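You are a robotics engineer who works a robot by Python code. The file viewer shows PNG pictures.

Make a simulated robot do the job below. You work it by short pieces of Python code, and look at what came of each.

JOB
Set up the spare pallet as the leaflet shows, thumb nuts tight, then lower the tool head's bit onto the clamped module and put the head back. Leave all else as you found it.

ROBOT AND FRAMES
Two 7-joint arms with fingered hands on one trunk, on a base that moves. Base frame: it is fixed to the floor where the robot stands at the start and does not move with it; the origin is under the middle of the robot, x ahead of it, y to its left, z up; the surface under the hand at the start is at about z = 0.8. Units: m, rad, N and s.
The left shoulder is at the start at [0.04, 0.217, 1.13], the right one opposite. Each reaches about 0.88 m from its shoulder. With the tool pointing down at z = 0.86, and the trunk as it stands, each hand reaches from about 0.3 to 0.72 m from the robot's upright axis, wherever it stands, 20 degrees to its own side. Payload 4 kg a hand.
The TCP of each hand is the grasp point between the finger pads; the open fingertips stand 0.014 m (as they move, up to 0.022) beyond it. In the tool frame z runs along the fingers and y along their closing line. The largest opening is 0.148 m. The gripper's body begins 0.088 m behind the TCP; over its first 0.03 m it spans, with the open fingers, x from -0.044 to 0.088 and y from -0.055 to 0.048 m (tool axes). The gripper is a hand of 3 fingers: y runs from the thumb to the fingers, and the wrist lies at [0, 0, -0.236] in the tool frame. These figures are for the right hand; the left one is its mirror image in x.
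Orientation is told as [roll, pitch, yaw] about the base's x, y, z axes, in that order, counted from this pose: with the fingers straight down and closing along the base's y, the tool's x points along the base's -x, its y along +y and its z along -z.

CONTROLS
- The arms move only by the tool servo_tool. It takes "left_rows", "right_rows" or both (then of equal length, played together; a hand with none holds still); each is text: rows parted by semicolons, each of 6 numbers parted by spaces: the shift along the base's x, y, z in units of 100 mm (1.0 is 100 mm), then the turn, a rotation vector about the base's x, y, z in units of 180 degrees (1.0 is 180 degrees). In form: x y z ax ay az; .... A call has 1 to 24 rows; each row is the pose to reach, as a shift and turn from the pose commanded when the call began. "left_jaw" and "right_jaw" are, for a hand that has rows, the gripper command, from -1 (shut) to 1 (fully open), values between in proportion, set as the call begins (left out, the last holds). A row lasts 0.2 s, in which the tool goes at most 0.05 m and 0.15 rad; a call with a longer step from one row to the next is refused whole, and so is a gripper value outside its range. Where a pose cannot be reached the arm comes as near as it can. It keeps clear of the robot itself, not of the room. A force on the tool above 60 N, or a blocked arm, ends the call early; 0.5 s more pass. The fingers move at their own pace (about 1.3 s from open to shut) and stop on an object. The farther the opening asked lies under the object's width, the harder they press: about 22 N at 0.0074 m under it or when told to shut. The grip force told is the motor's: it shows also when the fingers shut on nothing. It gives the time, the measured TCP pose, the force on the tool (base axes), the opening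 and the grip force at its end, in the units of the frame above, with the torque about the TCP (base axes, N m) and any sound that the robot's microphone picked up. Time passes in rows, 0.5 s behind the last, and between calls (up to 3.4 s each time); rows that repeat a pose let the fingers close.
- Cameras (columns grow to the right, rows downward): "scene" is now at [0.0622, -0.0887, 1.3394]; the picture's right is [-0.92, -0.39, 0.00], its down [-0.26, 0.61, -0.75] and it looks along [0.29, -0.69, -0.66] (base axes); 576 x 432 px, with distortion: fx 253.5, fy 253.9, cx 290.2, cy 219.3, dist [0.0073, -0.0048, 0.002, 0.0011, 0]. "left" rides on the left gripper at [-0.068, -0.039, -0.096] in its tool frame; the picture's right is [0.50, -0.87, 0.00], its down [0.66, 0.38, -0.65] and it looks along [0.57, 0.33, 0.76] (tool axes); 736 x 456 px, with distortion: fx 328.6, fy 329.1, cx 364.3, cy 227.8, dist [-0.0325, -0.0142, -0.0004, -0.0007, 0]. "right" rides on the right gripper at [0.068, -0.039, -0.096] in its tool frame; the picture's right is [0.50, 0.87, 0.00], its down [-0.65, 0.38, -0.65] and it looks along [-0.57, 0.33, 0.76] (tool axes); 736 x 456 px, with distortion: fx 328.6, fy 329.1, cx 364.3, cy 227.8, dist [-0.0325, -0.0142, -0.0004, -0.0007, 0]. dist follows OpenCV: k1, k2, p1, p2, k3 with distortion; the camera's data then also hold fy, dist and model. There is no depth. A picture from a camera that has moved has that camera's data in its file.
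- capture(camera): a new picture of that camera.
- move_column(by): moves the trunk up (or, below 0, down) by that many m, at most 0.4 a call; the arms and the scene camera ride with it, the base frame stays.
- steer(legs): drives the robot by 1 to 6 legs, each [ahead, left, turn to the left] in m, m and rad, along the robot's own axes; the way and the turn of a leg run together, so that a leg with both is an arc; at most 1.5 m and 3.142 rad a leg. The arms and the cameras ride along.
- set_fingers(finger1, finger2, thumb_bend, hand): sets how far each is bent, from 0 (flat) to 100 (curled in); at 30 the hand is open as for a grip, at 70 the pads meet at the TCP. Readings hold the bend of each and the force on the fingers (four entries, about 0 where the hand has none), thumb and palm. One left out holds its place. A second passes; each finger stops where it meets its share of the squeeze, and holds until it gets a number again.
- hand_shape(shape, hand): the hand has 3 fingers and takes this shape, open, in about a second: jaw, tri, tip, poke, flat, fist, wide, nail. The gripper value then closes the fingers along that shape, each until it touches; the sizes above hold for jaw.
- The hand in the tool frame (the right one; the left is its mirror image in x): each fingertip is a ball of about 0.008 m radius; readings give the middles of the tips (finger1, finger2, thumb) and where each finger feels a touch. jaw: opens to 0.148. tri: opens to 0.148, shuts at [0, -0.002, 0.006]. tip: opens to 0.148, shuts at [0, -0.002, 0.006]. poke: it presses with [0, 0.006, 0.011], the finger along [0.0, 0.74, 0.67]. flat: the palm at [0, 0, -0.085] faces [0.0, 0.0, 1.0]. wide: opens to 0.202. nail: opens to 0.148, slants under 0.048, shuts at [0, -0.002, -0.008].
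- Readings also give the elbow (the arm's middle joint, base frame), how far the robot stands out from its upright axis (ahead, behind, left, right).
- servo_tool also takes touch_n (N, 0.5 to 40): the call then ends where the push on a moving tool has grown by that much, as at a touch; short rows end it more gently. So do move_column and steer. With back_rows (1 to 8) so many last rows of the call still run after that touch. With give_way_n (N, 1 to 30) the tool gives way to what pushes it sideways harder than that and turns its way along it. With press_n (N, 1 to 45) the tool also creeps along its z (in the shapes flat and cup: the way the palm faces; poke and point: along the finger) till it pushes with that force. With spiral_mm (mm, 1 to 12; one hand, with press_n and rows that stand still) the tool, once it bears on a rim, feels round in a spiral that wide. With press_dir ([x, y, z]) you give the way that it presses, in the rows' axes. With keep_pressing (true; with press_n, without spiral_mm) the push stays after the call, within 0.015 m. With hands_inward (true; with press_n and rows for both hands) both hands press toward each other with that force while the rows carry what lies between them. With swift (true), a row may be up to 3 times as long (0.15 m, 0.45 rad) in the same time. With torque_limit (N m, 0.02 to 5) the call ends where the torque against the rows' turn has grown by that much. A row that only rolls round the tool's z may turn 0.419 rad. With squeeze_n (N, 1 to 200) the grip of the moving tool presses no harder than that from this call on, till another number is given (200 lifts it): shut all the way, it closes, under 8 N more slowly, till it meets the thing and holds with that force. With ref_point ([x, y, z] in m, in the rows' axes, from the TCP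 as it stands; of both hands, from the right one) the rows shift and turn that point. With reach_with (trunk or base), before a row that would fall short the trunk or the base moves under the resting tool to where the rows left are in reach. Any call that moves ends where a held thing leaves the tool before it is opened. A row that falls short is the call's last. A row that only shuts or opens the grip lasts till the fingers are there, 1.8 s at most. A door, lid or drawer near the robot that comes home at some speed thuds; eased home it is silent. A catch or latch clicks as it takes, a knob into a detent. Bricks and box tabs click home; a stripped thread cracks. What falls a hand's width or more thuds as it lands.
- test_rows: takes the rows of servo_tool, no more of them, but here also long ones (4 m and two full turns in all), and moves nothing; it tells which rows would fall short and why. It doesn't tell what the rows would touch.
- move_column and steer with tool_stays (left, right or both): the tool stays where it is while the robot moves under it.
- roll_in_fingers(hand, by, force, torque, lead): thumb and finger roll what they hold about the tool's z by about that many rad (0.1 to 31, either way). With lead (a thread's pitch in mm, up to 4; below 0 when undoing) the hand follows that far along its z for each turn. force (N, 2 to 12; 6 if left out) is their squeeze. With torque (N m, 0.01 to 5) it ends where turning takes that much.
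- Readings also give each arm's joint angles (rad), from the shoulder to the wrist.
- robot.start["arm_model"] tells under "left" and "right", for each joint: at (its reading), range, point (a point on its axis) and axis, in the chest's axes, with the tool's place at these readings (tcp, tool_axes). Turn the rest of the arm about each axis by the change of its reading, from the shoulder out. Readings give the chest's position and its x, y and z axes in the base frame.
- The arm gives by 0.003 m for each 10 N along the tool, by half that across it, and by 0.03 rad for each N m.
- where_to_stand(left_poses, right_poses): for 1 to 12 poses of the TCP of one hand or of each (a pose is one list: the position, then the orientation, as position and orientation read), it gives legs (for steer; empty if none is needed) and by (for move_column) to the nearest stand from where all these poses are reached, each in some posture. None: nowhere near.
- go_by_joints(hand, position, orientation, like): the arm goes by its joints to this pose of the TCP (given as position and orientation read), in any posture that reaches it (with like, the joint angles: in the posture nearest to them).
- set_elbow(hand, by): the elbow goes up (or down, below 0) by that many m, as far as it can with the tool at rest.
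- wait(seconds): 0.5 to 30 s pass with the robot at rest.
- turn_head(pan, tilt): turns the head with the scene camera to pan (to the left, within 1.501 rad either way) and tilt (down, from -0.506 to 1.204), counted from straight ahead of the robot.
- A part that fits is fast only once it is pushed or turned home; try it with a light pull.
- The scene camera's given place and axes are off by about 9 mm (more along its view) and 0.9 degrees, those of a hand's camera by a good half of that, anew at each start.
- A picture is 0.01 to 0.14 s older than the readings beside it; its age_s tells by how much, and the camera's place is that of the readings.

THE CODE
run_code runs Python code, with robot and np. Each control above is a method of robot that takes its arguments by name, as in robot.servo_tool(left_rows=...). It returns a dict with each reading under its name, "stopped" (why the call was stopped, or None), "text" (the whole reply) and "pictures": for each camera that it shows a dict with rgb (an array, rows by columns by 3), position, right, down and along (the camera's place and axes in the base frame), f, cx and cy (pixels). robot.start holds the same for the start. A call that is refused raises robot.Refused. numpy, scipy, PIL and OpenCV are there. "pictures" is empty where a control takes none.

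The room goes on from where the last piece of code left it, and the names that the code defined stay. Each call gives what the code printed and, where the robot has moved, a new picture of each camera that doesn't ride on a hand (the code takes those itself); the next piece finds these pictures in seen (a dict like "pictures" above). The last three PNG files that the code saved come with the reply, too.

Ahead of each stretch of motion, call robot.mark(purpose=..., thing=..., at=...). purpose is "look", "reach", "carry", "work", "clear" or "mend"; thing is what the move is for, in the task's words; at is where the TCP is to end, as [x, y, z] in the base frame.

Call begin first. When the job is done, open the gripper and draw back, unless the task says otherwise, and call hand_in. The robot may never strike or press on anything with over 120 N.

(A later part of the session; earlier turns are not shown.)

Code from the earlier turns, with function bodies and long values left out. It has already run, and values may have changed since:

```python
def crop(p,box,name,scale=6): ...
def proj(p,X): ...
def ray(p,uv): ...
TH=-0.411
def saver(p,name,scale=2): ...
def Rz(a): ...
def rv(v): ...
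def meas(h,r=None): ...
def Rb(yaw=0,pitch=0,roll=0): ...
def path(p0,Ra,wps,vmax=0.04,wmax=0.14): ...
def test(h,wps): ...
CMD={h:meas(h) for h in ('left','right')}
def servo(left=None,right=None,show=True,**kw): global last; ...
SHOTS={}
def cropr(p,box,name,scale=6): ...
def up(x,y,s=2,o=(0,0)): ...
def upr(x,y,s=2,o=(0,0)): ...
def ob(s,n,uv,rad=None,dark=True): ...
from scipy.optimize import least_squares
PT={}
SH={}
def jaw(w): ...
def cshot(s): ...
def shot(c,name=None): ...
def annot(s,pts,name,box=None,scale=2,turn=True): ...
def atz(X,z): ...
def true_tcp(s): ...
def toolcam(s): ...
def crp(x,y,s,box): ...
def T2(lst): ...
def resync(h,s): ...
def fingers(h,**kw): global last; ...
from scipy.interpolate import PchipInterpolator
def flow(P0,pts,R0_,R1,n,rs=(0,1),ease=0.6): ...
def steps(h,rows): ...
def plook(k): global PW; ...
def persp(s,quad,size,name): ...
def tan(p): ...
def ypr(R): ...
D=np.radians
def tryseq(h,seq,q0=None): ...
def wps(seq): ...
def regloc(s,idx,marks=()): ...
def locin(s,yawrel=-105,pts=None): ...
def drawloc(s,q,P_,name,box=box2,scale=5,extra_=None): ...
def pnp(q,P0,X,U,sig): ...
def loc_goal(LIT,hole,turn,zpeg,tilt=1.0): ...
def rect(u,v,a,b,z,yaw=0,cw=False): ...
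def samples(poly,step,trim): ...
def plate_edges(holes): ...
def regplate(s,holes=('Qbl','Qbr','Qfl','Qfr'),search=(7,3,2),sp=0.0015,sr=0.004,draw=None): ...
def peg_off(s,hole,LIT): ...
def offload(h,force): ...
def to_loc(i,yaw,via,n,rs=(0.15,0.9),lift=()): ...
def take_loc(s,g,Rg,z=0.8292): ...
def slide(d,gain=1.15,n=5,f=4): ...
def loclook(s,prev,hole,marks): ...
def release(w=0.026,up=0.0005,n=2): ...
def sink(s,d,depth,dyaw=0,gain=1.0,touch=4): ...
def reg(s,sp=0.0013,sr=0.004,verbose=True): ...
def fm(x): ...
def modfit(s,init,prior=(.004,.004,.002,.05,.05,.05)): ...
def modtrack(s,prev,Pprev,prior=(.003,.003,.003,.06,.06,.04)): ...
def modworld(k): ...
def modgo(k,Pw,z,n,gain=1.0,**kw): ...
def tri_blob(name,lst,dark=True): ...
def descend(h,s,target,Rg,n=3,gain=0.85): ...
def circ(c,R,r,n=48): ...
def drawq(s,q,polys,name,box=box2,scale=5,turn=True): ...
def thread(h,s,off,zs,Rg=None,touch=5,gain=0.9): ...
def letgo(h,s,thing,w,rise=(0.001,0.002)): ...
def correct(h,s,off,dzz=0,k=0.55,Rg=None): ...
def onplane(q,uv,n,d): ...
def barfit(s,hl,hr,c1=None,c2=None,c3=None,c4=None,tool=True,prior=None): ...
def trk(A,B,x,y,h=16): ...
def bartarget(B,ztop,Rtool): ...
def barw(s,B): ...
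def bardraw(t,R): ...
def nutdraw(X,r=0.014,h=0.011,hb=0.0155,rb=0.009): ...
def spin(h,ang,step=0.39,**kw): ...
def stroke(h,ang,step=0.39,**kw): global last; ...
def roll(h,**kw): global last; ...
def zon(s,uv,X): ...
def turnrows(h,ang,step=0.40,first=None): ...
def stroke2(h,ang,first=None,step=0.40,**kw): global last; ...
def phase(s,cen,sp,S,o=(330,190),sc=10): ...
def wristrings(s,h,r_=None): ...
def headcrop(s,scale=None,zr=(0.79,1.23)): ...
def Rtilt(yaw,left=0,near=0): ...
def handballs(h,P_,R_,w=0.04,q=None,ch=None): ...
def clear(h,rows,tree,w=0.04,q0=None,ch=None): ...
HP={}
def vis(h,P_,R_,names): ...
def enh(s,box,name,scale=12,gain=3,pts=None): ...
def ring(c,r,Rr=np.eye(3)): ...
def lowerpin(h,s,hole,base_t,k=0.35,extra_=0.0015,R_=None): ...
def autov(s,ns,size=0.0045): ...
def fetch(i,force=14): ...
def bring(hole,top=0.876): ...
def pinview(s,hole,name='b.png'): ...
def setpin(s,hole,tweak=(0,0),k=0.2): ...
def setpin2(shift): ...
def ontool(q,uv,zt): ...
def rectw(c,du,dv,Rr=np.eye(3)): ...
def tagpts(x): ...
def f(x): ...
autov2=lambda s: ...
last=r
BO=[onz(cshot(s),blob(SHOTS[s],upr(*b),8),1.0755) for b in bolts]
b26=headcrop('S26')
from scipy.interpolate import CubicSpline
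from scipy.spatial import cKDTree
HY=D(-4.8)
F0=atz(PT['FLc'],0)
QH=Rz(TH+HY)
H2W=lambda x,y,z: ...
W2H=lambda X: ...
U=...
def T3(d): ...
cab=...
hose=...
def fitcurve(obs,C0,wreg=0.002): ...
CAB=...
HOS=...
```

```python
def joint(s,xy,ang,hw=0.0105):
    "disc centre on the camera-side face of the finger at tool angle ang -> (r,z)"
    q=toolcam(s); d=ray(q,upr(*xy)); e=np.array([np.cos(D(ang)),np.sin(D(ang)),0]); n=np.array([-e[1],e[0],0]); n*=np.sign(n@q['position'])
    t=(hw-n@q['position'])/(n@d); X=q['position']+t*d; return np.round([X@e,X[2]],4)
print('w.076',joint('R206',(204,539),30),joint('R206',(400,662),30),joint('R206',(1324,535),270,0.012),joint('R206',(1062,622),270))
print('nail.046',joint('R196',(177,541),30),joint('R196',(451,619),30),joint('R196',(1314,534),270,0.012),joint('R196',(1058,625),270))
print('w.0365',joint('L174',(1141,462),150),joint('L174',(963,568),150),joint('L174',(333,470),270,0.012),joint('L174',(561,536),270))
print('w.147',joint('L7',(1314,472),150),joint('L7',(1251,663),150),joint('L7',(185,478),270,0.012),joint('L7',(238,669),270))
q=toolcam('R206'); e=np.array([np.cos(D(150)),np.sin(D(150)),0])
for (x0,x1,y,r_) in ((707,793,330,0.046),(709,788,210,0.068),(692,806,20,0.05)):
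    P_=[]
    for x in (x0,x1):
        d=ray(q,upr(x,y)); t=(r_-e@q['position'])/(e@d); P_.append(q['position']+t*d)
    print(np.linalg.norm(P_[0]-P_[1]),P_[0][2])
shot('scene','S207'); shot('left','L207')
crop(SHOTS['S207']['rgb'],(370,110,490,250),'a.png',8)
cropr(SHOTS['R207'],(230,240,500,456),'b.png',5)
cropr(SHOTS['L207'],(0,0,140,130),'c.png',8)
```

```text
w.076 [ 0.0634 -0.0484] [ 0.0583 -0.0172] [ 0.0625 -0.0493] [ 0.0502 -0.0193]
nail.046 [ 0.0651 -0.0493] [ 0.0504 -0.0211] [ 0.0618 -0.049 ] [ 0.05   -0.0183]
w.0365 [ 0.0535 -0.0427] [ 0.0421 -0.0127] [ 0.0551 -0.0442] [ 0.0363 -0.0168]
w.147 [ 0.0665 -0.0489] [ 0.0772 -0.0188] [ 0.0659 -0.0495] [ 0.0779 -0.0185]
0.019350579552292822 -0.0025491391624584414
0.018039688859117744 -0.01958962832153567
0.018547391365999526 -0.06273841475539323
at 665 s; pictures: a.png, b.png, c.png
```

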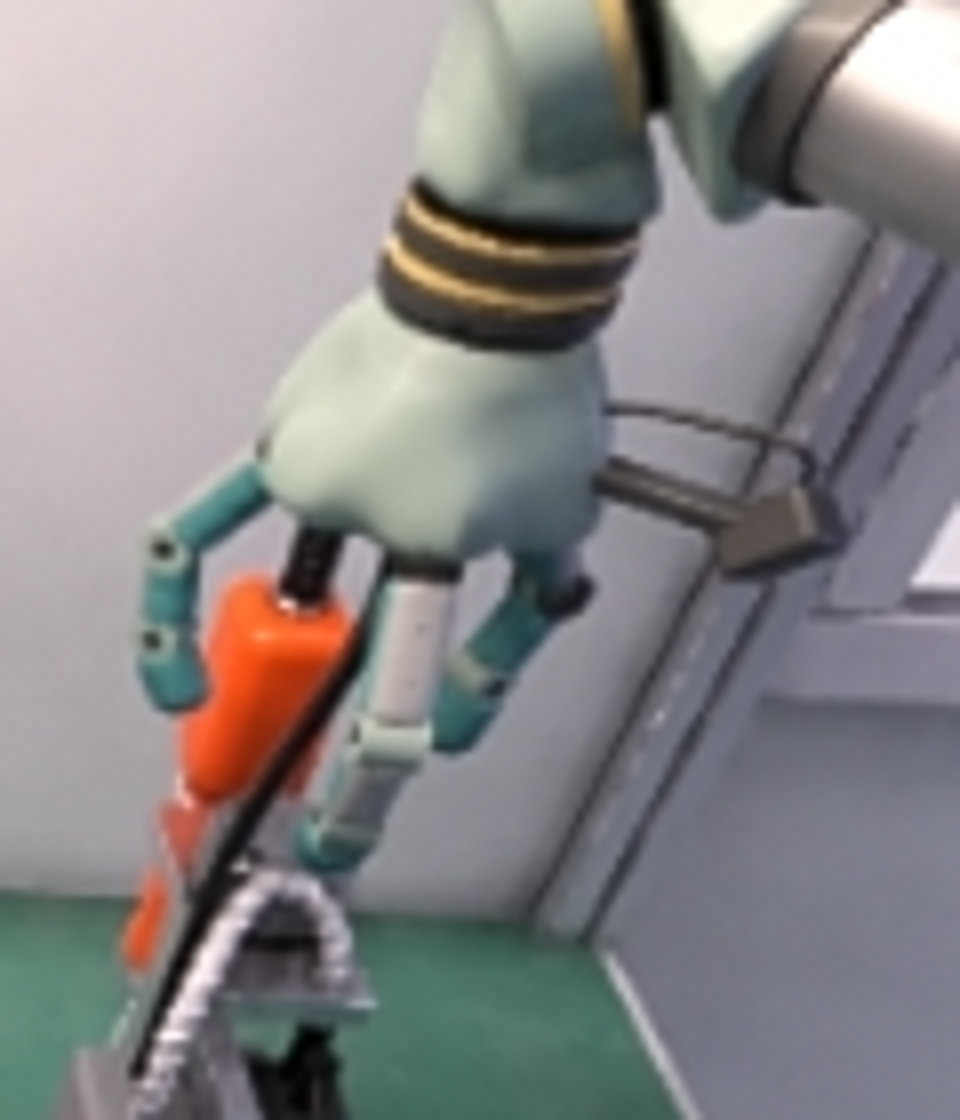

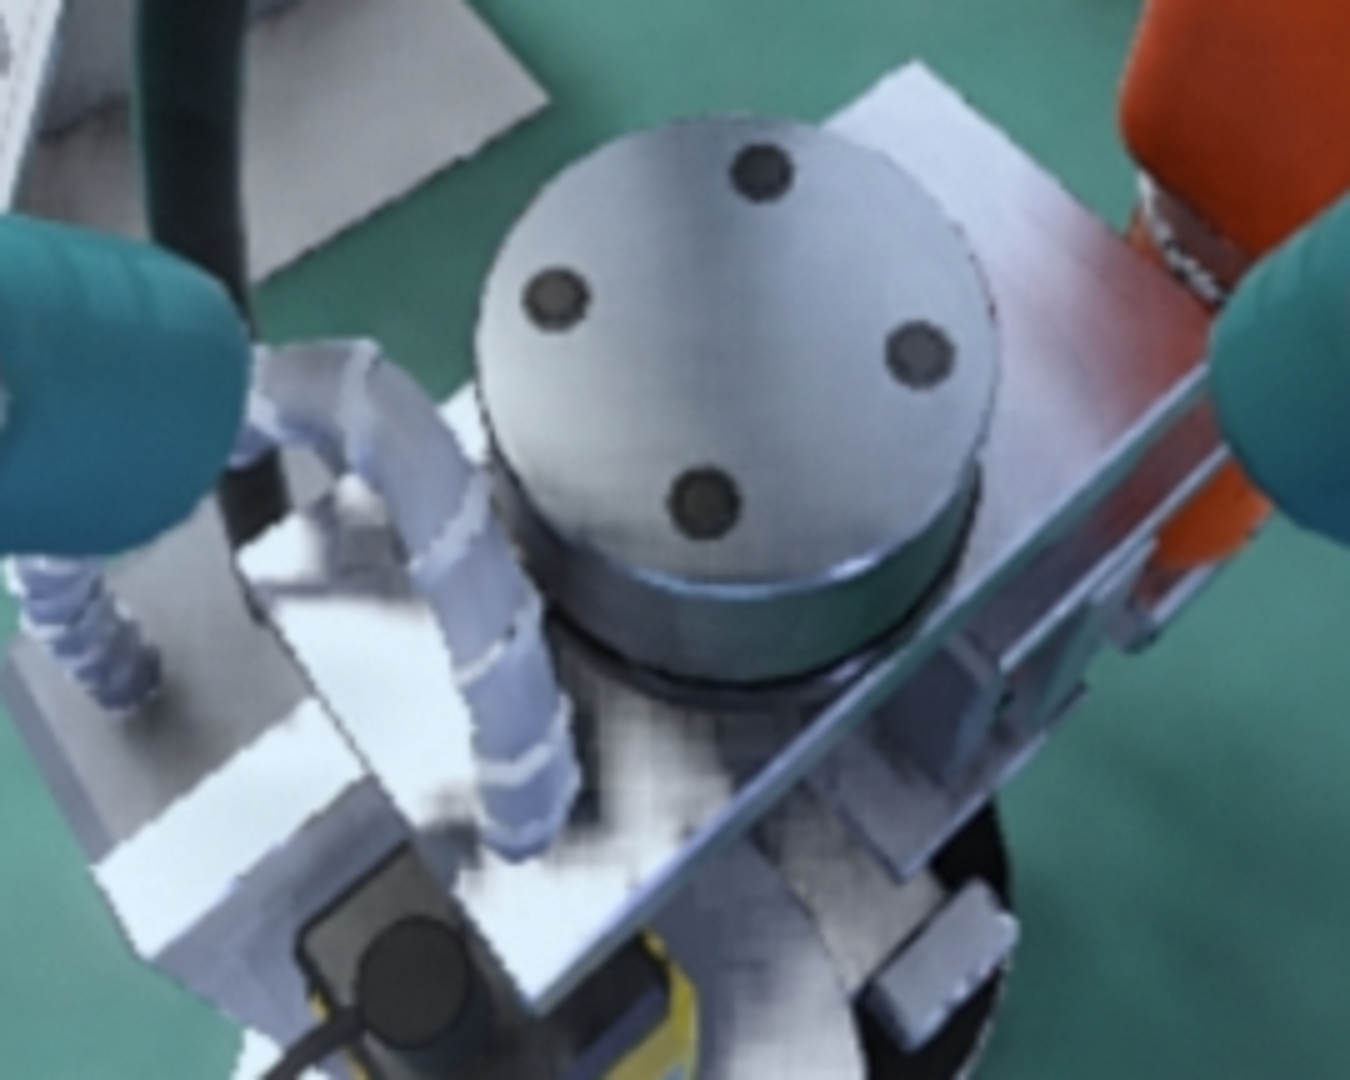

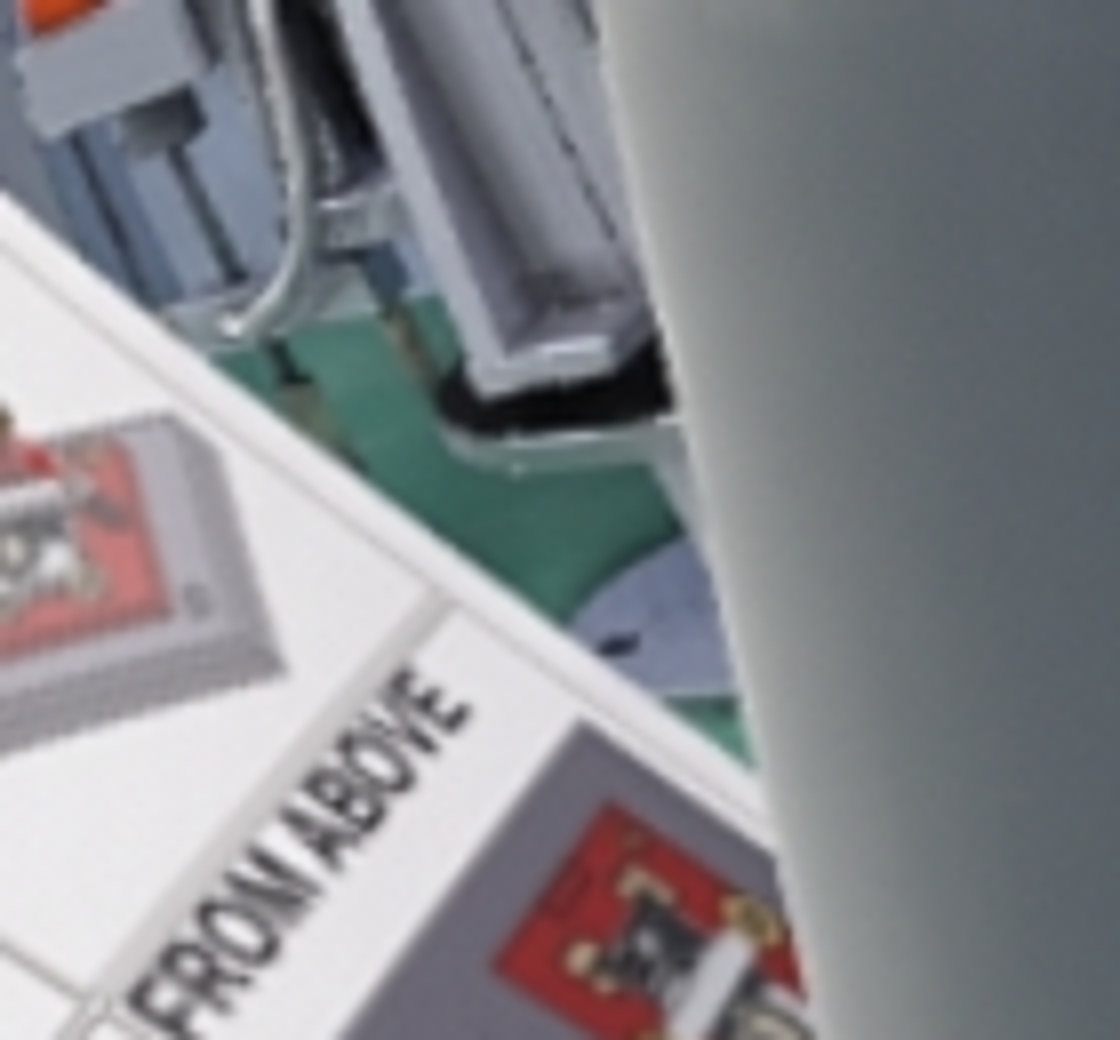

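```python
HY=D(-0.5); QH=Rz(TH+HY)
def boxpts(x0,x1,y0,y1,z0,z1,st=0.003):
    g=np.array(np.meshgrid(np.linspace(x0,x1,max(2,int((x1-x0)/st)+1)),np.linspace(y0,y1,max(2,int((y1-y0)/st)+1)),np.linspace(z0,z1,max(2,int((z1-z0)/st)+1)))).reshape(3,-1).T
    m=np.isclose(g[:,0],x0)|np.isclose(g[:,0],x1)|np.isclose(g[:,1],y0)|np.isclose(g[:,1],y1)|np.isclose(g[:,2],z0)|np.isclose(g[:,2],z1); return F0+g[m]@QH.T
def cylpts(x,y,r,z0,z1):
    P_=[H2W(x+r*np.cos(t),y+r*np.sin(t),z) for t in np.linspace(0,2*np.pi,60) for z in np.linspace(z0,z1,max(2,int((z1-z0)/0.003)))]
    P_+=[H2W(x+k*r*np.cos(t),y+k*r*np.sin(t),z1) for t in np.linspace(0,2*np.pi,40) for k in (0.2,0.4,0.6,0.8)]; return np.array(P_)
HM={'cable':(CAB,0.0045),'hose':(HOS,0.005),'flange':(cylpts(0,0,0.024,1.0455,1.0755),0),'plate':(boxpts(-0.0455,0.051,-0.026,0.0243,1.0355,1.0455,0.002),0),
 'orange':(np.r_[boxpts(0.062,0.111,-0.035,0.008,1.035,1.116),cylpts(0.0866,-0.0136,0.017,0.93,1.035),cylpts(0.0866,-0.0136,0.008,1.116,1.17)],0),
 'post':(boxpts(0.032,0.051,-0.024,0.0,1.0,1.0355),0),'slide':(boxpts(0.025,0.07,-0.036,0.005,0.9,1.012),0),'column':(boxpts(-0.016,0.016,-0.016,0.016,0.87,1.0355),0),'camera':(np.r_[boxpts(-0.075,-0.037,-0.038,0.0,0.93,1.0),cylpts(-0.056,-0.018,0.008,1.0,1.03)],0)}
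def fchain(r):
    xs=[0.012,0.026,0.046,0.082]
    return [(r,0.006),(np.interp(r,xs,[0.028,0.039,0.055,0.0775]),np.interp(r,xs,[-0.012,-0.015,-0.018,-0.019])),(np.interp(r,xs,[0.048,0.054,0.063,0.066]),np.interp(r,xs,[-0.04,-0.043,-0.049,-0.049])),(0.035,-0.095)]
def segd(X,a,b):
    t=np.clip((X-a)@(b-a)/((b-a)@(b-a)),0,1); return np.linalg.norm(X-a-t[:,None]*(b-a),axis=1)
def hclear(P_,R_,rs,parts=None):
    out=[]
    for n,(X,rad) in HM.items():
        if parts and n not in parts: continue
        T=(X-P_)@R_
        for nm,ang,r in zip(('f1','f2','th'),(30,150,270),rs):
            e=np.array([np.cos(D(ang)),np.sin(D(ang)),0]); C=[e*a+[0,0,z] for a,z in fchain(r)]
            out.append((min(segd(T,C[i],C[i+1]).min()-w for i,w in enumerate((0.009,0.0105,0.012)))-rad,nm,n))
        dr=np.hypot(T[:,0],T[:,1])-0.049; dzz=np.maximum(T[:,2]+0.085,-0.2-T[:,2])
        out.append(((np.hypot(np.maximum(dr,0),np.maximum(dzz,0))+np.minimum(np.maximum(dr,dzz),0)).min()-rad,'palm',n))
        out.append((np.linalg.norm(T-[0.078,-0.045,-0.108],axis=1).min()-0.028-rad,'cam',n))
    return sorted(out)
def RG(al,yaw=60): return rv(QH[:,0]*D(al))@Rb(D(yaw)+HY)
fmt=lambda L,k=3:[(int(round(d*1000)),a,b) for d,a,b in L[:k]]
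print('now',fmt(hclear(*true_tcp('R207'),[0.046]*3)))
GP=H2W(0,-0.020,1.040)
print(np.round(RG(30)[:,2]@QH,3))
for rs in ([0.07]*3,[0.044,0.066,0.044],[0.034,0.062,0.034],[0.028,0.059,0.028]): print(rs,fmt(hclear(GP,RG(30),rs),7))
from scipy.spatial.transform import Slerp
def keyrows(K,n):
    P_=np.array([k[0] for k in K]); d=np.r_[0,np.cumsum(np.linalg.norm(np.diff(P_,axis=0),axis=1))]; f=PchipInterpolator(d,P_); g=PchipInterpolator(d,np.array([k[1:] for k in K],float)); out=[]
    for s in np.linspace(0,1,n+1)[1:]:
        e=(0.45*s+0.55*(3*s*s-2*s**3))*d[-1]; out.append((f(e),RG(*g(e))))
    return out
resync('right','R207'); c=CMD['right'][0]
K=[(c,0,20.4),(H2W(0,-0.003,1.17),2,27),(H2W(0,-0.02,1.213),12,41),(H2W(0,-0.065,1.205),22,54),(H2W(0,-0.105,1.14),29,60),(H2W(0,-0.098,1.078),30,60)]
rowsK=keyrows(K,14); print(steps('right',rowsK))
for i,(p,R_) in enumerate(path(*CMD['right'],rowsK,0.012,0.06)): print(i,np.round(W2H(p),3),fmt(hclear(p,R_,[min(0.07,0.046+0.004*i)]*3),2))
for p in (H2W(0,-0.06,1.07),H2W(0,-0.03,1.064),H2W(0,-0.022,1.052)): print(np.round(W2H(p),3),fmt(hclear(p,RG(30),[0.07]*3),3))
print(test('right',rowsK+[(H2W(0,-0.03,1.064),RG(30)),(GP,RG(30))])[:200])
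```

```text
now [(-8, 'palm', 'cable'), (10, 'f1', 'cable'), (17, 'th', 'cable')]
[-0.     0.5   -0.866]
[0.07, 0.07, 0.07] [(3, 'th', 'slide'), (5, 'f2', 'flange'), (11, 'th', 'orange'), (11, 'f1', 'camera'), (16, 'th', 'post'), (18, 'f2', 'cable'), (20, 'th', 'plate')]
[0.044, 0.066, 0.044] [(2, 'f2', 'flange'), (3, 'th', 'slide'), (3, 'th', 'post'), (6, 'th', 'plate'), (6, 'f1', 'plate'), (8, 'f1', 'camera'), (13, 'th', 'orange')]
[0.034, 0.062, 0.034] [(-1, 'f2', 'flange'), (-1, 'th', 'post'), (2, 'th', 'plate'), (2, 'f1', 'plate'), (5, 'th', 'slide'), (12, 'f1', 'column'), (12, 'th', 'column')]
[0.028, 0.059, 0.028] [(-3, 'f2', 'flange'), (-1, 'f1', 'plate'), (-1, 'th', 'plate'), (0, 'th', 'post'), (7, 'f1', 'column'), (7, 'th', 'column'), (7, 'th', 'slide')]
(np.float64(0.028107700080365783), np.float64(0.17327652255958798))
0 [-0.001 -0.001  1.131] [(3, 'palm', 'cable'), (9, 'f1', 'cable')]
1 [-0.001 -0.001  1.138] [(11, 'palm', 'cable'), (12, 'f1', 'cable')]
2 [-0.001 -0.001  1.146] [(16, 'f1', 'cable'), (19, 'palm', 'cable')]
3 [-0.    -0.002  1.155] [(20, 'f1', 'cable'), (28, 'palm', 'cable')]
4 [-0.    -0.003  1.165] [(26, 'f1', 'cable'), (36, 'th', 'cable')]
5 [-0.    -0.004  1.173] [(32, 'f1', 'cable'), (40, 'th', 'cable')]
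6 [ 0.    -0.005  1.18 ] [(38, 'f1', 'cable'), (43, 'th', 'cable')]
7 [ 0.    -0.006  1.188] [(41, 'f1', 'cable'), (44, 'th', 'cable')]
8 [ 0.    -0.01   1.196] [(44, 'f2', 'cable'), (46, 'f1', 'cable')]
9 [ 0.    -0.013  1.204] [(43, 'f2', 'cable'), (47, 'th', 'cable')]
10 [ 0.    -0.016  1.211] [(42, 'f2', 'cable'), (47, 'th', 'cable')]
11 [ 0.    -0.023  1.211] [(38, 'f2', 'cable'), (51, 'th', 'cable')]
12 [ 0.    -0.03   1.211] [(33, 'f2', 'cable'), (54, 'th', 'cable')]
13 [-0.    -0.036  1.211] [(30, 'f2', 'cable'), (57, 'th', 'cable')]
14 [-0.    -0.045  1.209] [(23, 'f2', 'cable'), (63, 'th', 'cable')]
15 [-0.    -0.054  1.208] [(19, 'f2', 'cable'), (70, 'th', 'cable')]
16 [-0.    -0.063  1.206] [(16, 'f2', 'cable'), (76, 'th', 'orange')]
17 [-0.    -0.073  1.199] [(12, 'f2', 'cable'), (80, 'f2', 'orange')]
18 [-0.    -0.082  1.192] [(12, 'f2', 'cable'), (79, 'f2', 'orange')]
19 [-0.    -0.087  1.184] [(12, 'f2', 'cable'), (76, 'f2', 'orange')]
20 [-0.    -0.092  1.176] [(14, 'f2', 'cable'), (75, 'f2', 'orange')]
21 [-0.    -0.097  1.168] [(19, 'f2', 'cable'), (74, 'f2', 'orange')]
22 [-0.   -0.1   1.16] [(22, 'f2', 'cable'), (73, 'f2', 'orange')]
23 [-0.    -0.102  1.152] [(26, 'f2', 'cable'), (73, 'f2', 'orange')]
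24 [-0.    -0.105  1.144] [(31, 'f2', 'cable'), (74, 'f2', 'orange')]
25 [ 0.    -0.105  1.134] [(35, 'f2', 'cable'), (69, 'f2', 'orange')]
26 [-0.    -0.105  1.124] [(40, 'f2', 'cable'), (64, 'f2', 'orange')]
27 [ 0.    -0.104  1.115] [(44, 'f2', 'cable'), (59, 'f2', 'orange')]
28 [-0.    -0.104  1.106] [(47, 'f2', 'cable'), (53, 'f2', 'flange')]
29 [-0.    -0.102  1.098] [(45, 'f2', 'flange'), (50, 'f2', 'cable')]
30 [-0.    -0.101  1.09 ] [(37, 'f2', 'flange'), (50, 'f2', 'hose')]
31 [ 0.    -0.1    1.084] [(31, 'f2', 'flange'), (45, 'f2', 'hose')]
32 [-0.    -0.098  1.078] [(25, 'f2', 'flange'), (40, 'f2', 'hose')]
[-0.   -0.06  1.07] [(15, 'f2', 'flange'), (21, 'f2', 'hose'), (28, 'f2', 'cable')]
[ 0.    -0.03   1.064] [(12, 'f2', 'flange'), (13, 'th', 'orange'), (15, 'f2', 'cable')]
[-0.    -0.022  1.052] [(6, 'th', 'orange'), (9, 'f2', 'flange'), (13, 'th', 'slide')]
every row is in reach
right fingertips at the last pose, as now bent (base frame): [[0.528, -0.838, 1.023], [0.589, -0.8, 1.059], [0.601, -0.87, 1.023]]
at 665 s; pictures: scene
```

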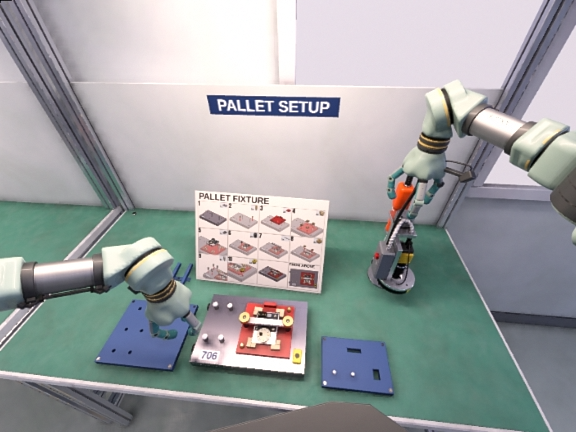

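```python
K=[(c,0,20.4),(H2W(0,-0.003,1.17),2,27),(H2W(0,-0.022,1.217),12,40),(H2W(0,-0.072,1.21),22,53),(H2W(0,-0.11,1.145),29,60),(H2W(0,-0.098,1.078),30,60)]
rowsK=keyrows(K,17); print(steps('right',rowsK))
print(min(hclear(p,R_,[0.07]*3)[0] for p,R_ in path(*rowsK[2],rowsK[3:],0.01,0.06)))
robot.mark(purpose='mend',thing='tool head',at=list(map(float,K[-1][0])))
servo(right=rowsK,right_jaw=jaw(0.124))
s='R208'; shot('right',s); shot('scene','S208'); print(last['right_fingertips'],last['right_bend'])
def boxedges(x0,x1,y0,y1,z0,z1):
    return np.array([H2W(*p) for p in ((x0,y0,z0),(x1,y0,z0),(x1,y0,z1),(x0,y0,z1),(x0,y0,z0),(x0,y1,z0),(x0,y1,z1),(x0,y0,z1),(x1,y0,z1),(x1,y1,z1),(x0,y1,z1))])
annot(s,{'fl':ring(PT['FLc'],0.024),'cab':CAB,'hose':HOS,'pl':boxedges(-0.0455,0.051,-0.026,0.0243,1.0355,1.0455)},'a.png')
saver(SHOTS[s],'b.png',2)
```

```text
(np.float64(0.02518527969970259), np.float64(0.13601103728559436))
(np.float64(0.01772104667073938), 'f2', 'cable')
right B=[ 0.8583 -0.6226  1.078 ] rpy=[ 0.288 -0.448  0.974] F=[-1.   0.   0.3] M=[-0.03  0.01 -0.01] w=0.1250 g=0.1 ff=[0.0, 0.1, 0.0, 0.1, 0.0, 0.1] q=[ 1.46  0.94 -1.46  0.52 -1.73  1.94 -0.25]
  t=669.2 stopped=None right joints allow a turn about the tool's z of: [3.142, -2.793]
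[[0.0613, 0.0351, 0.0061], [-0.0608, 0.0347, 0.0062], [-0.0001, -0.0706, 0.0059]] [36.0, 36.0, 37.0]
at 669 s; pictures: scene, a.png, b.png
```

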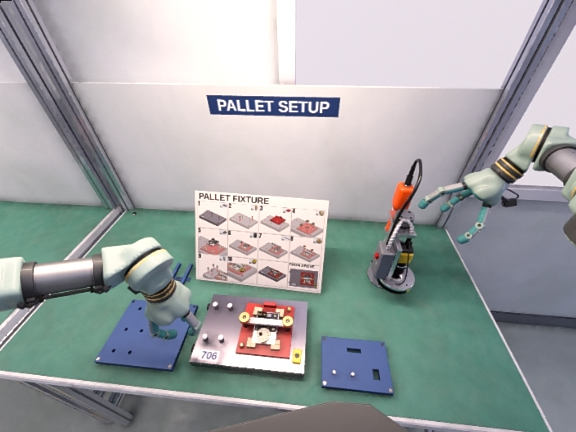

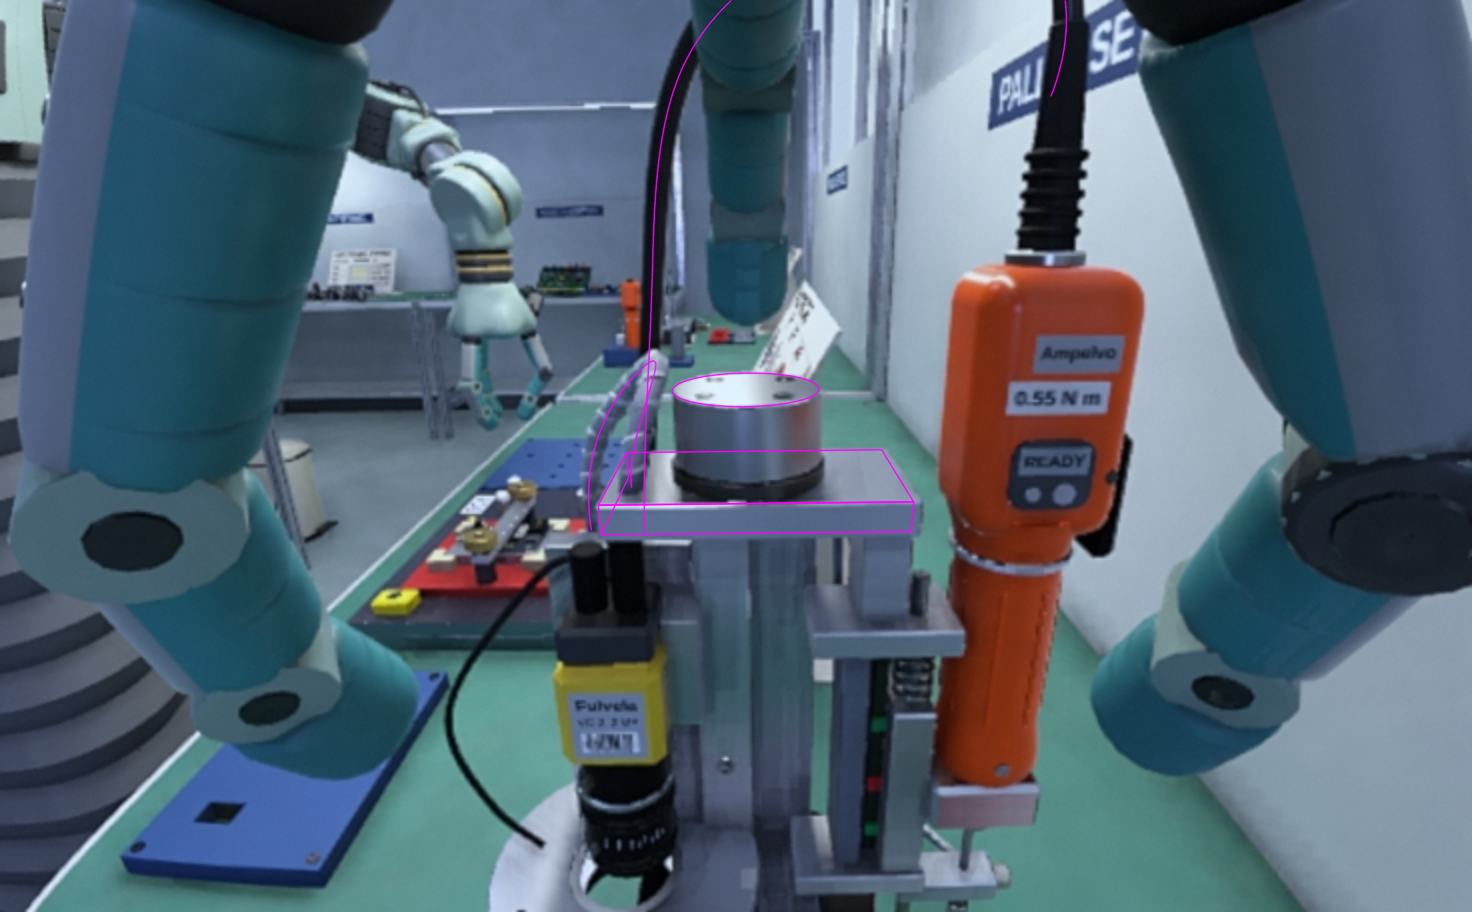

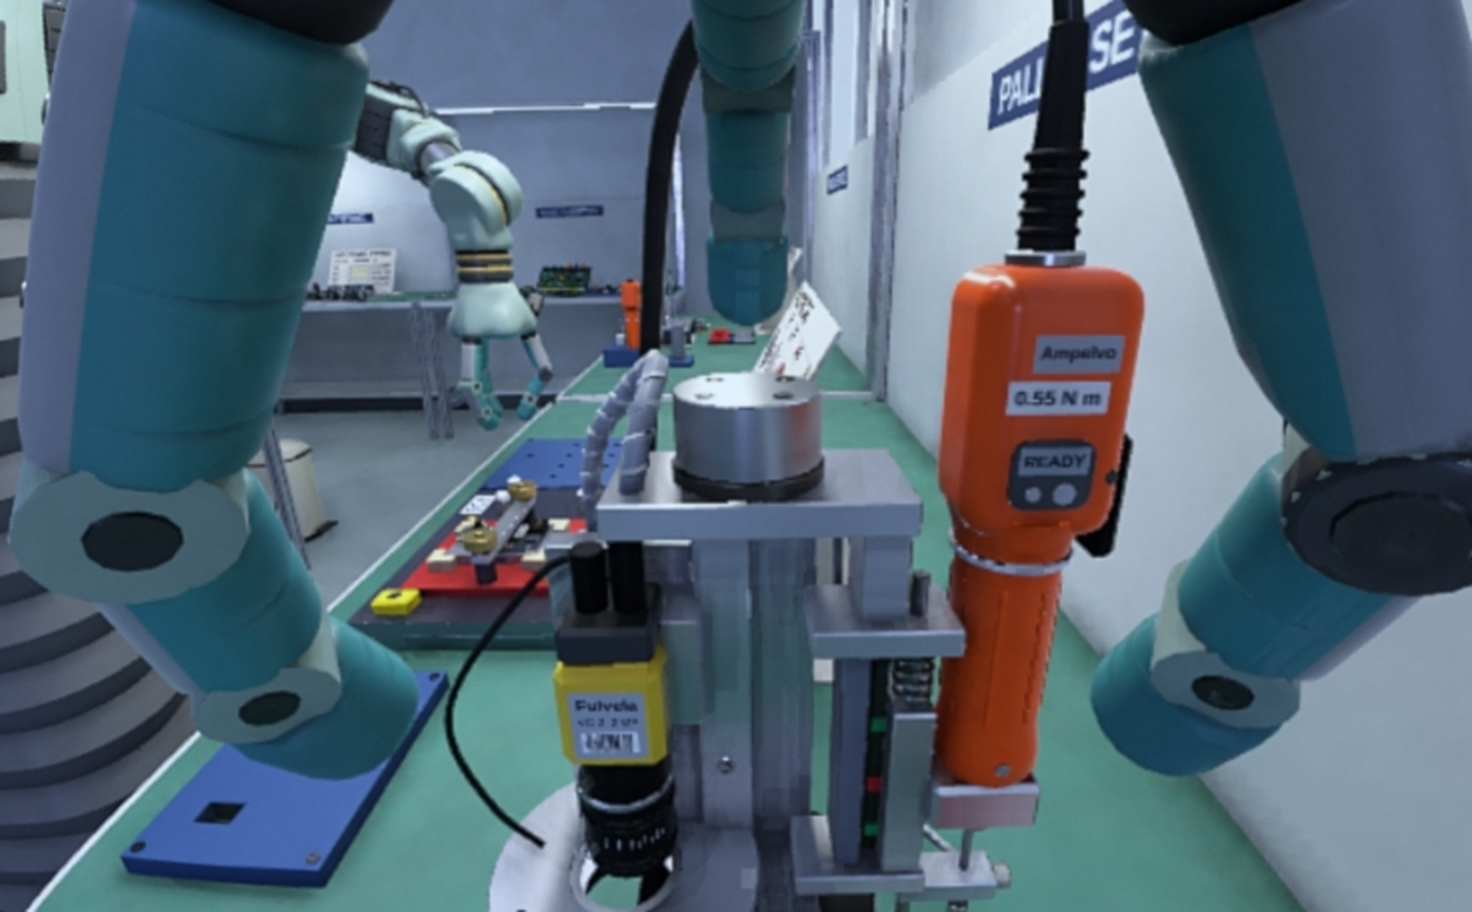

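```python
s='R208'
for i,xy in enumerate(((714,379),(785,378),(783,395),(705,396))): ob(s,'bo%d'%i,upr(*xy))
ob(s,'RbR',upr(312,858)); ob(s,'RfR',upr(139,847)); ob(s,'RbL',upr(436,678)); ob(s,'TGs',upr(397,594))
reg(s,sp=0.002); a,Ra=true_tcp(s); print('tcp H',np.round(W2H(a),4),np.round(Ra[:,2]@QH,3),np.round(W2H(meas('right')[0]),4))
U['R208']=upr; U7=lambda x,y:crp(x,y,5,(230,240,500,456))
def T4(nm,*L):
    X,e=T2(list(L)); print(nm,np.round(W2H(X),4),[v.tolist() for v in e]); return X
HC={}
HC['pFRt']=T4('pFRt',('R208',upr(599,504)),('R207',U7(532,998)),('S26',U['S26'](315,962)))
HC['pBRt']=T4('pBRt',('R208',upr(921,502)),('R206',upr(935,657)),('S26',U['S26'](655,845)))
HC['pBLt']=T4('pBLt',('R208',upr(885,449)),('R207',U7(917,60)))
T4('slideFR',('R208',upr(812,632)),('R207',U7(1003,668)),('S26',U['S26'](560,1062)))
T4('slideBR',('R208',upr(963,630)),('S26',U['S26'](722,1012)))
T4('conn1',('R208',upr(588,548)),('R207',U7(412,980)))
T4('rod',('R208',upr(920,574)),('S26',U['S26'](660,948)))
T4('postFRb',('R208',upr(862,616)),('S26',U['S26'](603,1020)))
T4('cam top BR',('R208',upr(657,638)),('R207',U7(668,975)))
q=cshot(s)
def ony(xy,y):
    d=ray(q,upr(*xy)); t=(y-W2H(q['position'])[1])/(d@QH[:,1]); return np.round(W2H(q['position']+t*d),4)
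print('plate low',ony((600,535),-0.026),ony((920,534),-0.026),'top',ony((599,504),-0.026),ony((921,502),-0.026))
cropr(SHOTS[s],(260,160,500,350),'a.png',6)
```

```text
R208 shift [ 0.7  1.9 -1.   3.1  2.3  4. ] res {'bo0': [-0.6, 0.2], 'bo1': [0.2, -0.3], 'bo2': [0.1, -0.3], 'bo3': [0.1, 0.4], 'RbR': [-0.2, -0.4], 'RfR': [-0.3, 0.3], 'RbL': [0.4, 0.7], 'TGs': [0.5, -0.5]} tcp [ 0.8585 -0.6197  1.0771]
tcp H [ 0.0017 -0.099   1.0771] [-0.013  0.501 -0.865] [ 0.0016 -0.102   1.078 ]
pFRt [-0.0457 -0.0268  1.0449] [[0.8, -1.8], [-1.1, 0.8], [-0.2, -0.5]]
pBRt [ 0.0523 -0.0252  1.046 ] [[0.0, 1.7], [0.8, -0.2], [0.3, 0.4]]
pBLt [0.0517 0.0251 1.0454] [[-0.5, 0.3], [0.5, -0.5]]
slideFR [ 0.0203 -0.0278  0.9992] [[-0.4, -2.7], [1.3, -0.7], [0.0, -0.7]]
slideBR [ 0.0682 -0.03    1.0001] [[-0.5, -3.4], [-0.3, -0.8]]
conn1 [-0.0538 -0.0145  1.0251] [[0.8, -0.1], [-0.7, 1.0]]
rod [ 0.0549 -0.0217  1.0175] [[0.1, -1.2], [-0.0, -0.3]]
postFRb [ 0.037  -0.0214  1.0019] [[-0.1, -1.2], [-0.1, -0.3]]
cam top BR [-0.0314 -0.0269  0.9985] [[1.6, -0.4], [-1.1, 1.7]]
plate low [-0.0459 -0.026   1.0354] [ 0.0526 -0.026   1.0346] top [-0.0453 -0.026   1.0458] [ 0.0522 -0.026   1.0452]
at 669 s; pictures: a.png
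```

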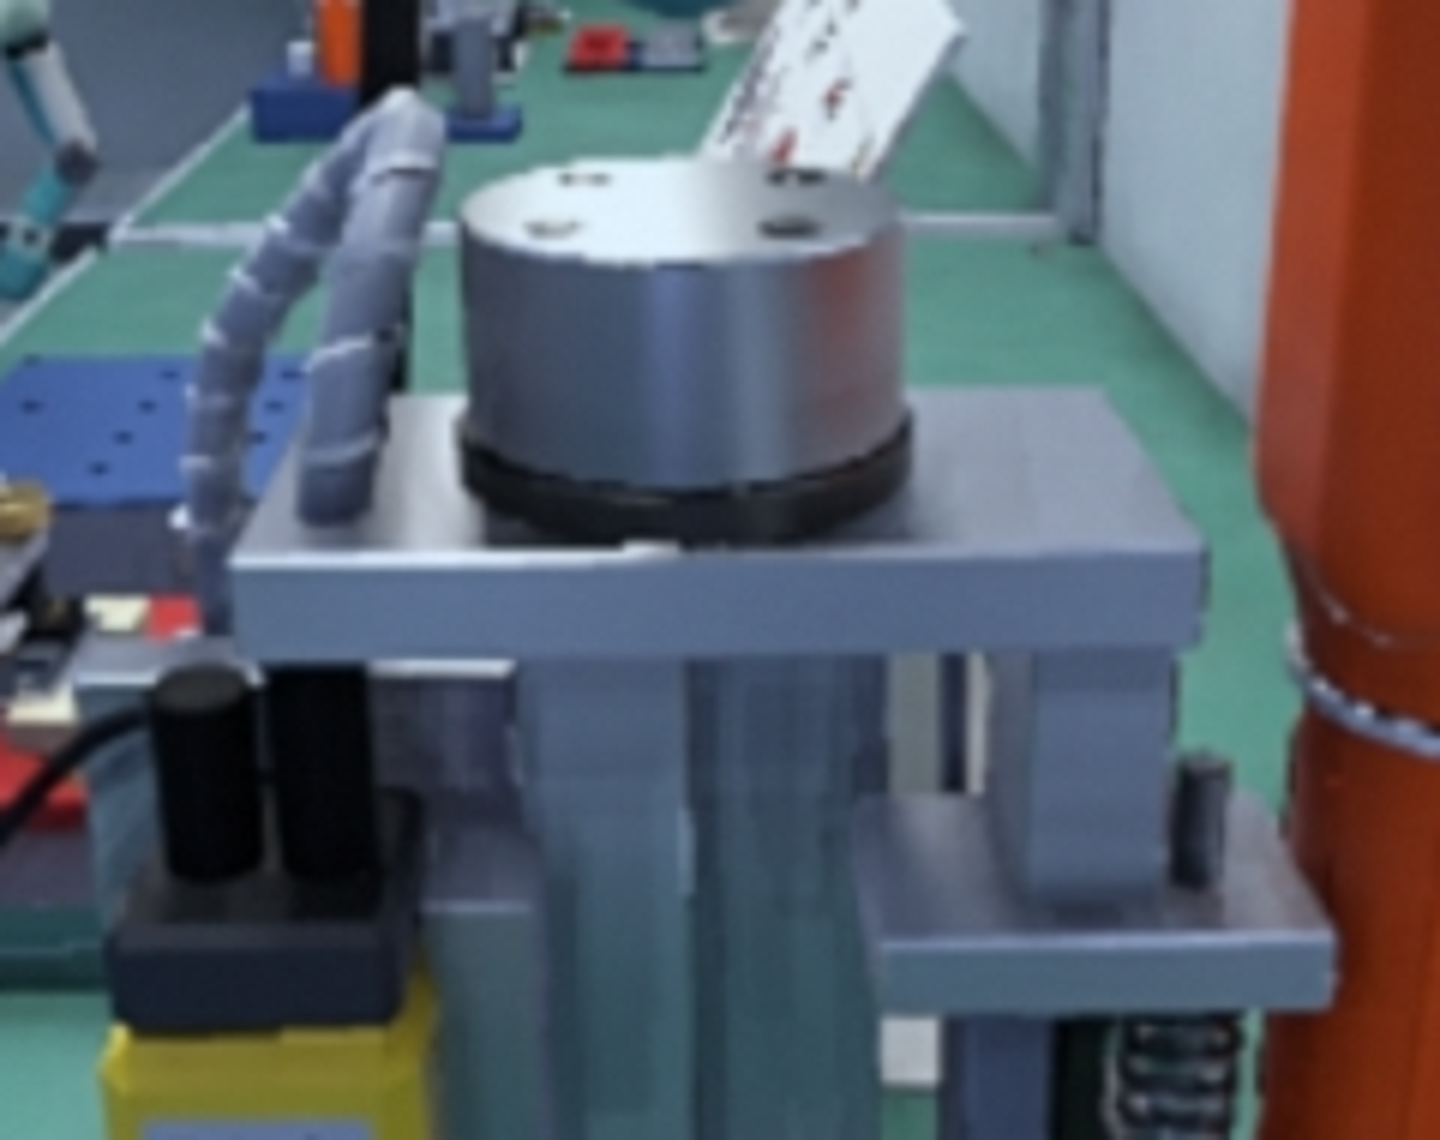

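```python
HM['slide']=(np.r_[boxpts(0.02,0.069,-0.031,0.005,0.9,1.001),cylpts(0.055,-0.0217,0.003,1.0,1.018)],0); HM['post']=(boxpts(0.036,0.051,-0.022,0.0,1.0,1.0355),0)
HM['plate']=(boxpts(-0.0457,0.0523,-0.026,0.025,1.035,1.0455,0.002),0)
print('orange',ony((952,290),-0.025),ony((941,480),-0.025),ony((1143,290),-0.025))
T4('orange label',('R208',upr(1035,336)),('S26',U['S26'](772,645)))
T4('orange btn',('R208',upr(1064,494)),('S26',U['S26'](808,803)))
HM['orange']=(np.r_[boxpts(0.063,0.112,-0.033,0.006,1.04,1.116),cylpts(0.0866,-0.0136,0.017,0.93,1.04),cylpts(0.0866,-0.0136,0.008,1.116,1.17)],0)
for z in (1.075,1.068,1.06,1.052,1.045,1.0385):
    print(z,[(y,int(1000*hclear(H2W(0,y,z),RG(30),[0.0705]*3)[0][0])) for y in (-0.06,-0.05,-0.04,-0.034,-0.028,-0.023,-0.0185,-0.014)])
GP=H2W(0,-0.0185,1.0385)
for rs in ([0.0705]*3,[0.04,0.066,0.04],[0.034,0.063,0.034],[0.028,0.059,0.028]): print(rs,fmt(hclear(GP,RG(30),rs),6))
```

```text
orange [ 0.0566 -0.025   1.1074] [ 0.058  -0.025   1.0518] [ 0.1097 -0.025   1.107 ]
orange label [ 0.0742 -0.0413  1.0973] [[-0.6, 0.4], [-0.1, 0.1]]
orange btn [ 0.0905 -0.0358  1.0518] [[-0.6, 0.9], [-0.1, 0.2]]
1.075 [(-0.06, 20), (-0.05, 20), (-0.04, 15), (-0.034, 12), (-0.028, 9), (-0.023, 8), (-0.0185, 4), (-0.014, 0)]
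1.068 [(-0.06, 13), (-0.05, 13), (-0.04, 13), (-0.034, 14), (-0.028, 12), (-0.023, 8), (-0.0185, 4), (-0.014, 0)]
1.06 [(-0.06, 5), (-0.05, 5), (-0.04, 5), (-0.034, 6), (-0.028, 9), (-0.023, 8), (-0.0185, 4), (-0.014, 0)]
1.052 [(-0.06, -2), (-0.05, -2), (-0.04, -2), (-0.034, 0), (-0.028, 4), (-0.023, 9), (-0.0185, 7), (-0.014, 3)]
1.045 [(-0.06, -8), (-0.05, -8), (-0.04, -8), (-0.034, -3), (-0.028, 1), (-0.023, 5), (-0.0185, 9), (-0.014, 7)]
1.0385 [(-0.06, -4), (-0.05, -8), (-0.04, -8), (-0.034, -7), (-0.028, -2), (-0.023, 2), (-0.0185, 6), (-0.014, 7)]
[0.0705, 0.0705, 0.0705] [(6, 'f2', 'flange'), (9, 'f1', 'camera'), (12, 'th', 'slide'), (14, 'th', 'orange'), (17, 'th', 'post'), (17, 'f2', 'cable')]
[0.04, 0.066, 0.04] [(2, 'th', 'post'), (3, 'f2', 'flange'), (4, 'th', 'plate'), (4, 'f1', 'plate'), (9, 'f1', 'camera'), (12, 'th', 'slide')]
[0.034, 0.063, 0.034] [(0, 'f2', 'flange'), (1, 'f1', 'plate'), (1, 'th', 'plate'), (2, 'th', 'post'), (11, 'f1', 'column'), (11, 'th', 'column')]
[0.028, 0.059, 0.028] [(-3, 'f2', 'flange'), (-2, 'th', 'plate'), (-2, 'f1', 'plate'), (4, 'th', 'post'), (5, 'f1', 'column'), (5, 'th', 'column')]
at 669 s; pictures: none, as the robot has not moved
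```

```python
HM['orange']=(np.r_[boxpts(0.061,0.111,-0.040,0.006,1.04,1.116),cylpts(0.0866,-0.0136,0.018,0.93,1.04),cylpts(0.0866,-0.0136,0.008,1.116,1.17)],0)
for rs in ([0.054,0.078,0.054],[0.05,0.078,0.05],[0.058,0.078,0.058]):
    print(rs)
    for z in (1.068,1.06,1.052,1.045,1.0385):
        print(z,[(y,int(1000*hclear(H2W(-0.001,y,z),RG(30),rs)[0][0]),hclear(H2W(-0.001,y,z),RG(30),rs)[0][2][:2]) for y in (-0.05,-0.04,-0.034,-0.028,-0.023,-0.0185)])
```

```text
[0.054, 0.078, 0.054]
1.068 [(-0.05, 17, 'fl'), (-0.04, 15, 'ca'), (-0.034, 11, 'or'), (-0.028, 8, 'or'), (-0.023, 6, 'or'), (-0.0185, 4, 'pl')]
1.06 [(-0.05, 9, 'fl'), (-0.04, 10, 'fl'), (-0.034, 11, 'or'), (-0.028, 8, 'or'), (-0.023, 6, 'or'), (-0.0185, 3, 'pl')]
1.052 [(-0.05, 1, 'fl'), (-0.04, 3, 'fl'), (-0.034, 7, 'fl'), (-0.028, 9, 'or'), (-0.023, 6, 'or'), (-0.0185, 4, 'pl')]
1.045 [(-0.05, -5, 'fl'), (-0.04, -1, 'fl'), (-0.034, 3, 'fl'), (-0.028, 7, 'fl'), (-0.023, 8, 'or'), (-0.0185, 5, 'ca')]
1.0385 [(-0.05, -8, 'fl'), (-0.04, -5, 'fl'), (-0.034, 0, 'fl'), (-0.028, 3, 'fl'), (-0.023, 7, 'fl'), (-0.0185, 5, 'ca')]
[0.05, 0.078, 0.05]
1.068 [(-0.05, 17, 'fl'), (-0.04, 15, 'ca'), (-0.034, 13, 'or'), (-0.028, 10, 'or'), (-0.023, 7, 'pl'), (-0.0185, 3, 'pl')]
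1.06 [(-0.05, 9, 'fl'), (-0.04, 10, 'fl'), (-0.034, 13, 'fl'), (-0.028, 10, 'or'), (-0.023, 6, 'pl'), (-0.0185, 2, 'pl')]
1.052 [(-0.05, 1, 'fl'), (-0.04, 3, 'fl'), (-0.034, 7, 'fl'), (-0.028, 11, 'or'), (-0.023, 6, 'pl'), (-0.0185, 2, 'pl')]
1.045 [(-0.05, -5, 'fl'), (-0.04, -1, 'fl'), (-0.034, 3, 'fl'), (-0.028, 7, 'fl'), (-0.023, 8, 'pl'), (-0.0185, 4, 'pl')]
1.0385 [(-0.05, -8, 'fl'), (-0.04, -5, 'fl'), (-0.034, 0, 'fl'), (-0.028, 3, 'fl'), (-0.023, 7, 'fl'), (-0.0185, 5, 'ca')]
[0.058, 0.078, 0.058]
1.068 [(-0.05, 17, 'fl'), (-0.04, 15, 'ca'), (-0.034, 10, 'or'), (-0.028, 6, 'or'), (-0.023, 3, 'or'), (-0.0185, 2, 'or')]
1.06 [(-0.05, 9, 'fl'), (-0.04, 10, 'fl'), (-0.034, 10, 'or'), (-0.028, 6, 'or'), (-0.023, 3, 'or'), (-0.0185, 2, 'or')]
1.052 [(-0.05, 1, 'fl'), (-0.04, 3, 'fl'), (-0.034, 7, 'fl'), (-0.028, 8, 'or'), (-0.023, 5, 'or'), (-0.0185, 2, 'or')]
1.045 [(-0.05, -5, 'fl'), (-0.04, -1, 'fl'), (-0.034, 3, 'fl'), (-0.028, 7, 'fl'), (-0.023, 7, 'or'), (-0.0185, 4, 'or')]
1.0385 [(-0.05, -8, 'fl'), (-0.04, -5, 'fl'), (-0.034, 0, 'fl'), (-0.028, 3, 'fl'), (-0.023, 7, 'fl'), (-0.0185, 6, 'ca')]
at 669 s; pictures: none, as the robot has not moved
```

```python
GP=H2W(-0.001,-0.020,1.0385); RGp=RG(30)
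robot.mark(purpose='reach',thing='tool head',at=list(map(float,GP)))
fingers('right',finger1=47,finger2=32,thumb_bend=47)
resync('right','R208'); c,Rr=CMD['right']
rows=flow(c,[H2W(0,-0.062,1.070),H2W(-0.001,-0.039,1.063)],Rr,RGp,5,rs=(0,0.6),ease=0.8); print(steps('right',rows))
servo(right=rows)
s='R209'; shot('right',s)
annot(s,{'fl':ring(PT['FLc'],0.024),'pl':boxedges(-0.0457,0.0523,-0.026,0.025,1.035,1.0455),**{n:PT[n] for n in ('RbR','RfR','RbL','TGs')}},'a.png')
```

```text
right B=[ 0.8583 -0.6223  1.0779] rpy=[ 0.29  -0.448  0.972] F=[ 0.8 -0.4 -0.5] M=[-0.01 -0.02  0.03] w=0.0722 g=0.0 ff=[0.0, 0.0, 0.1, 0.0, 0.0, 0.0] q=[ 1.46  0.94 -1.46  0.52 -1.73  1.94 -0.25] 
   [[0.0433, 0.0255, 0.0054], [-0.0677, 0.0389, 0.0056], [0.0002, -0.0498, 0.0065]] None [47.0, 32.0, 46.0] None 
(np.float64(0.017061149086592623), np.float64(0.004243128296648429))
right B=[ 0.8571 -0.559   1.064 ] rpy=[ 0.279 -0.447  0.969] F=[-0.   0.5 -1. ] M=[0.   0.   0.02] w=0.0727 g=0.0 ff=[0.0, 0.1, 0.1, 0.0, 0.0, 0.0] q=[ 1.38  0.99 -1.38  0.86 -1.69  1.74  0.1 ]
  t=672.5 stopped=None right joints allow a turn about the tool's z of: [2.967, -2.967]
at 672 s; pictures: scene, a.png
```

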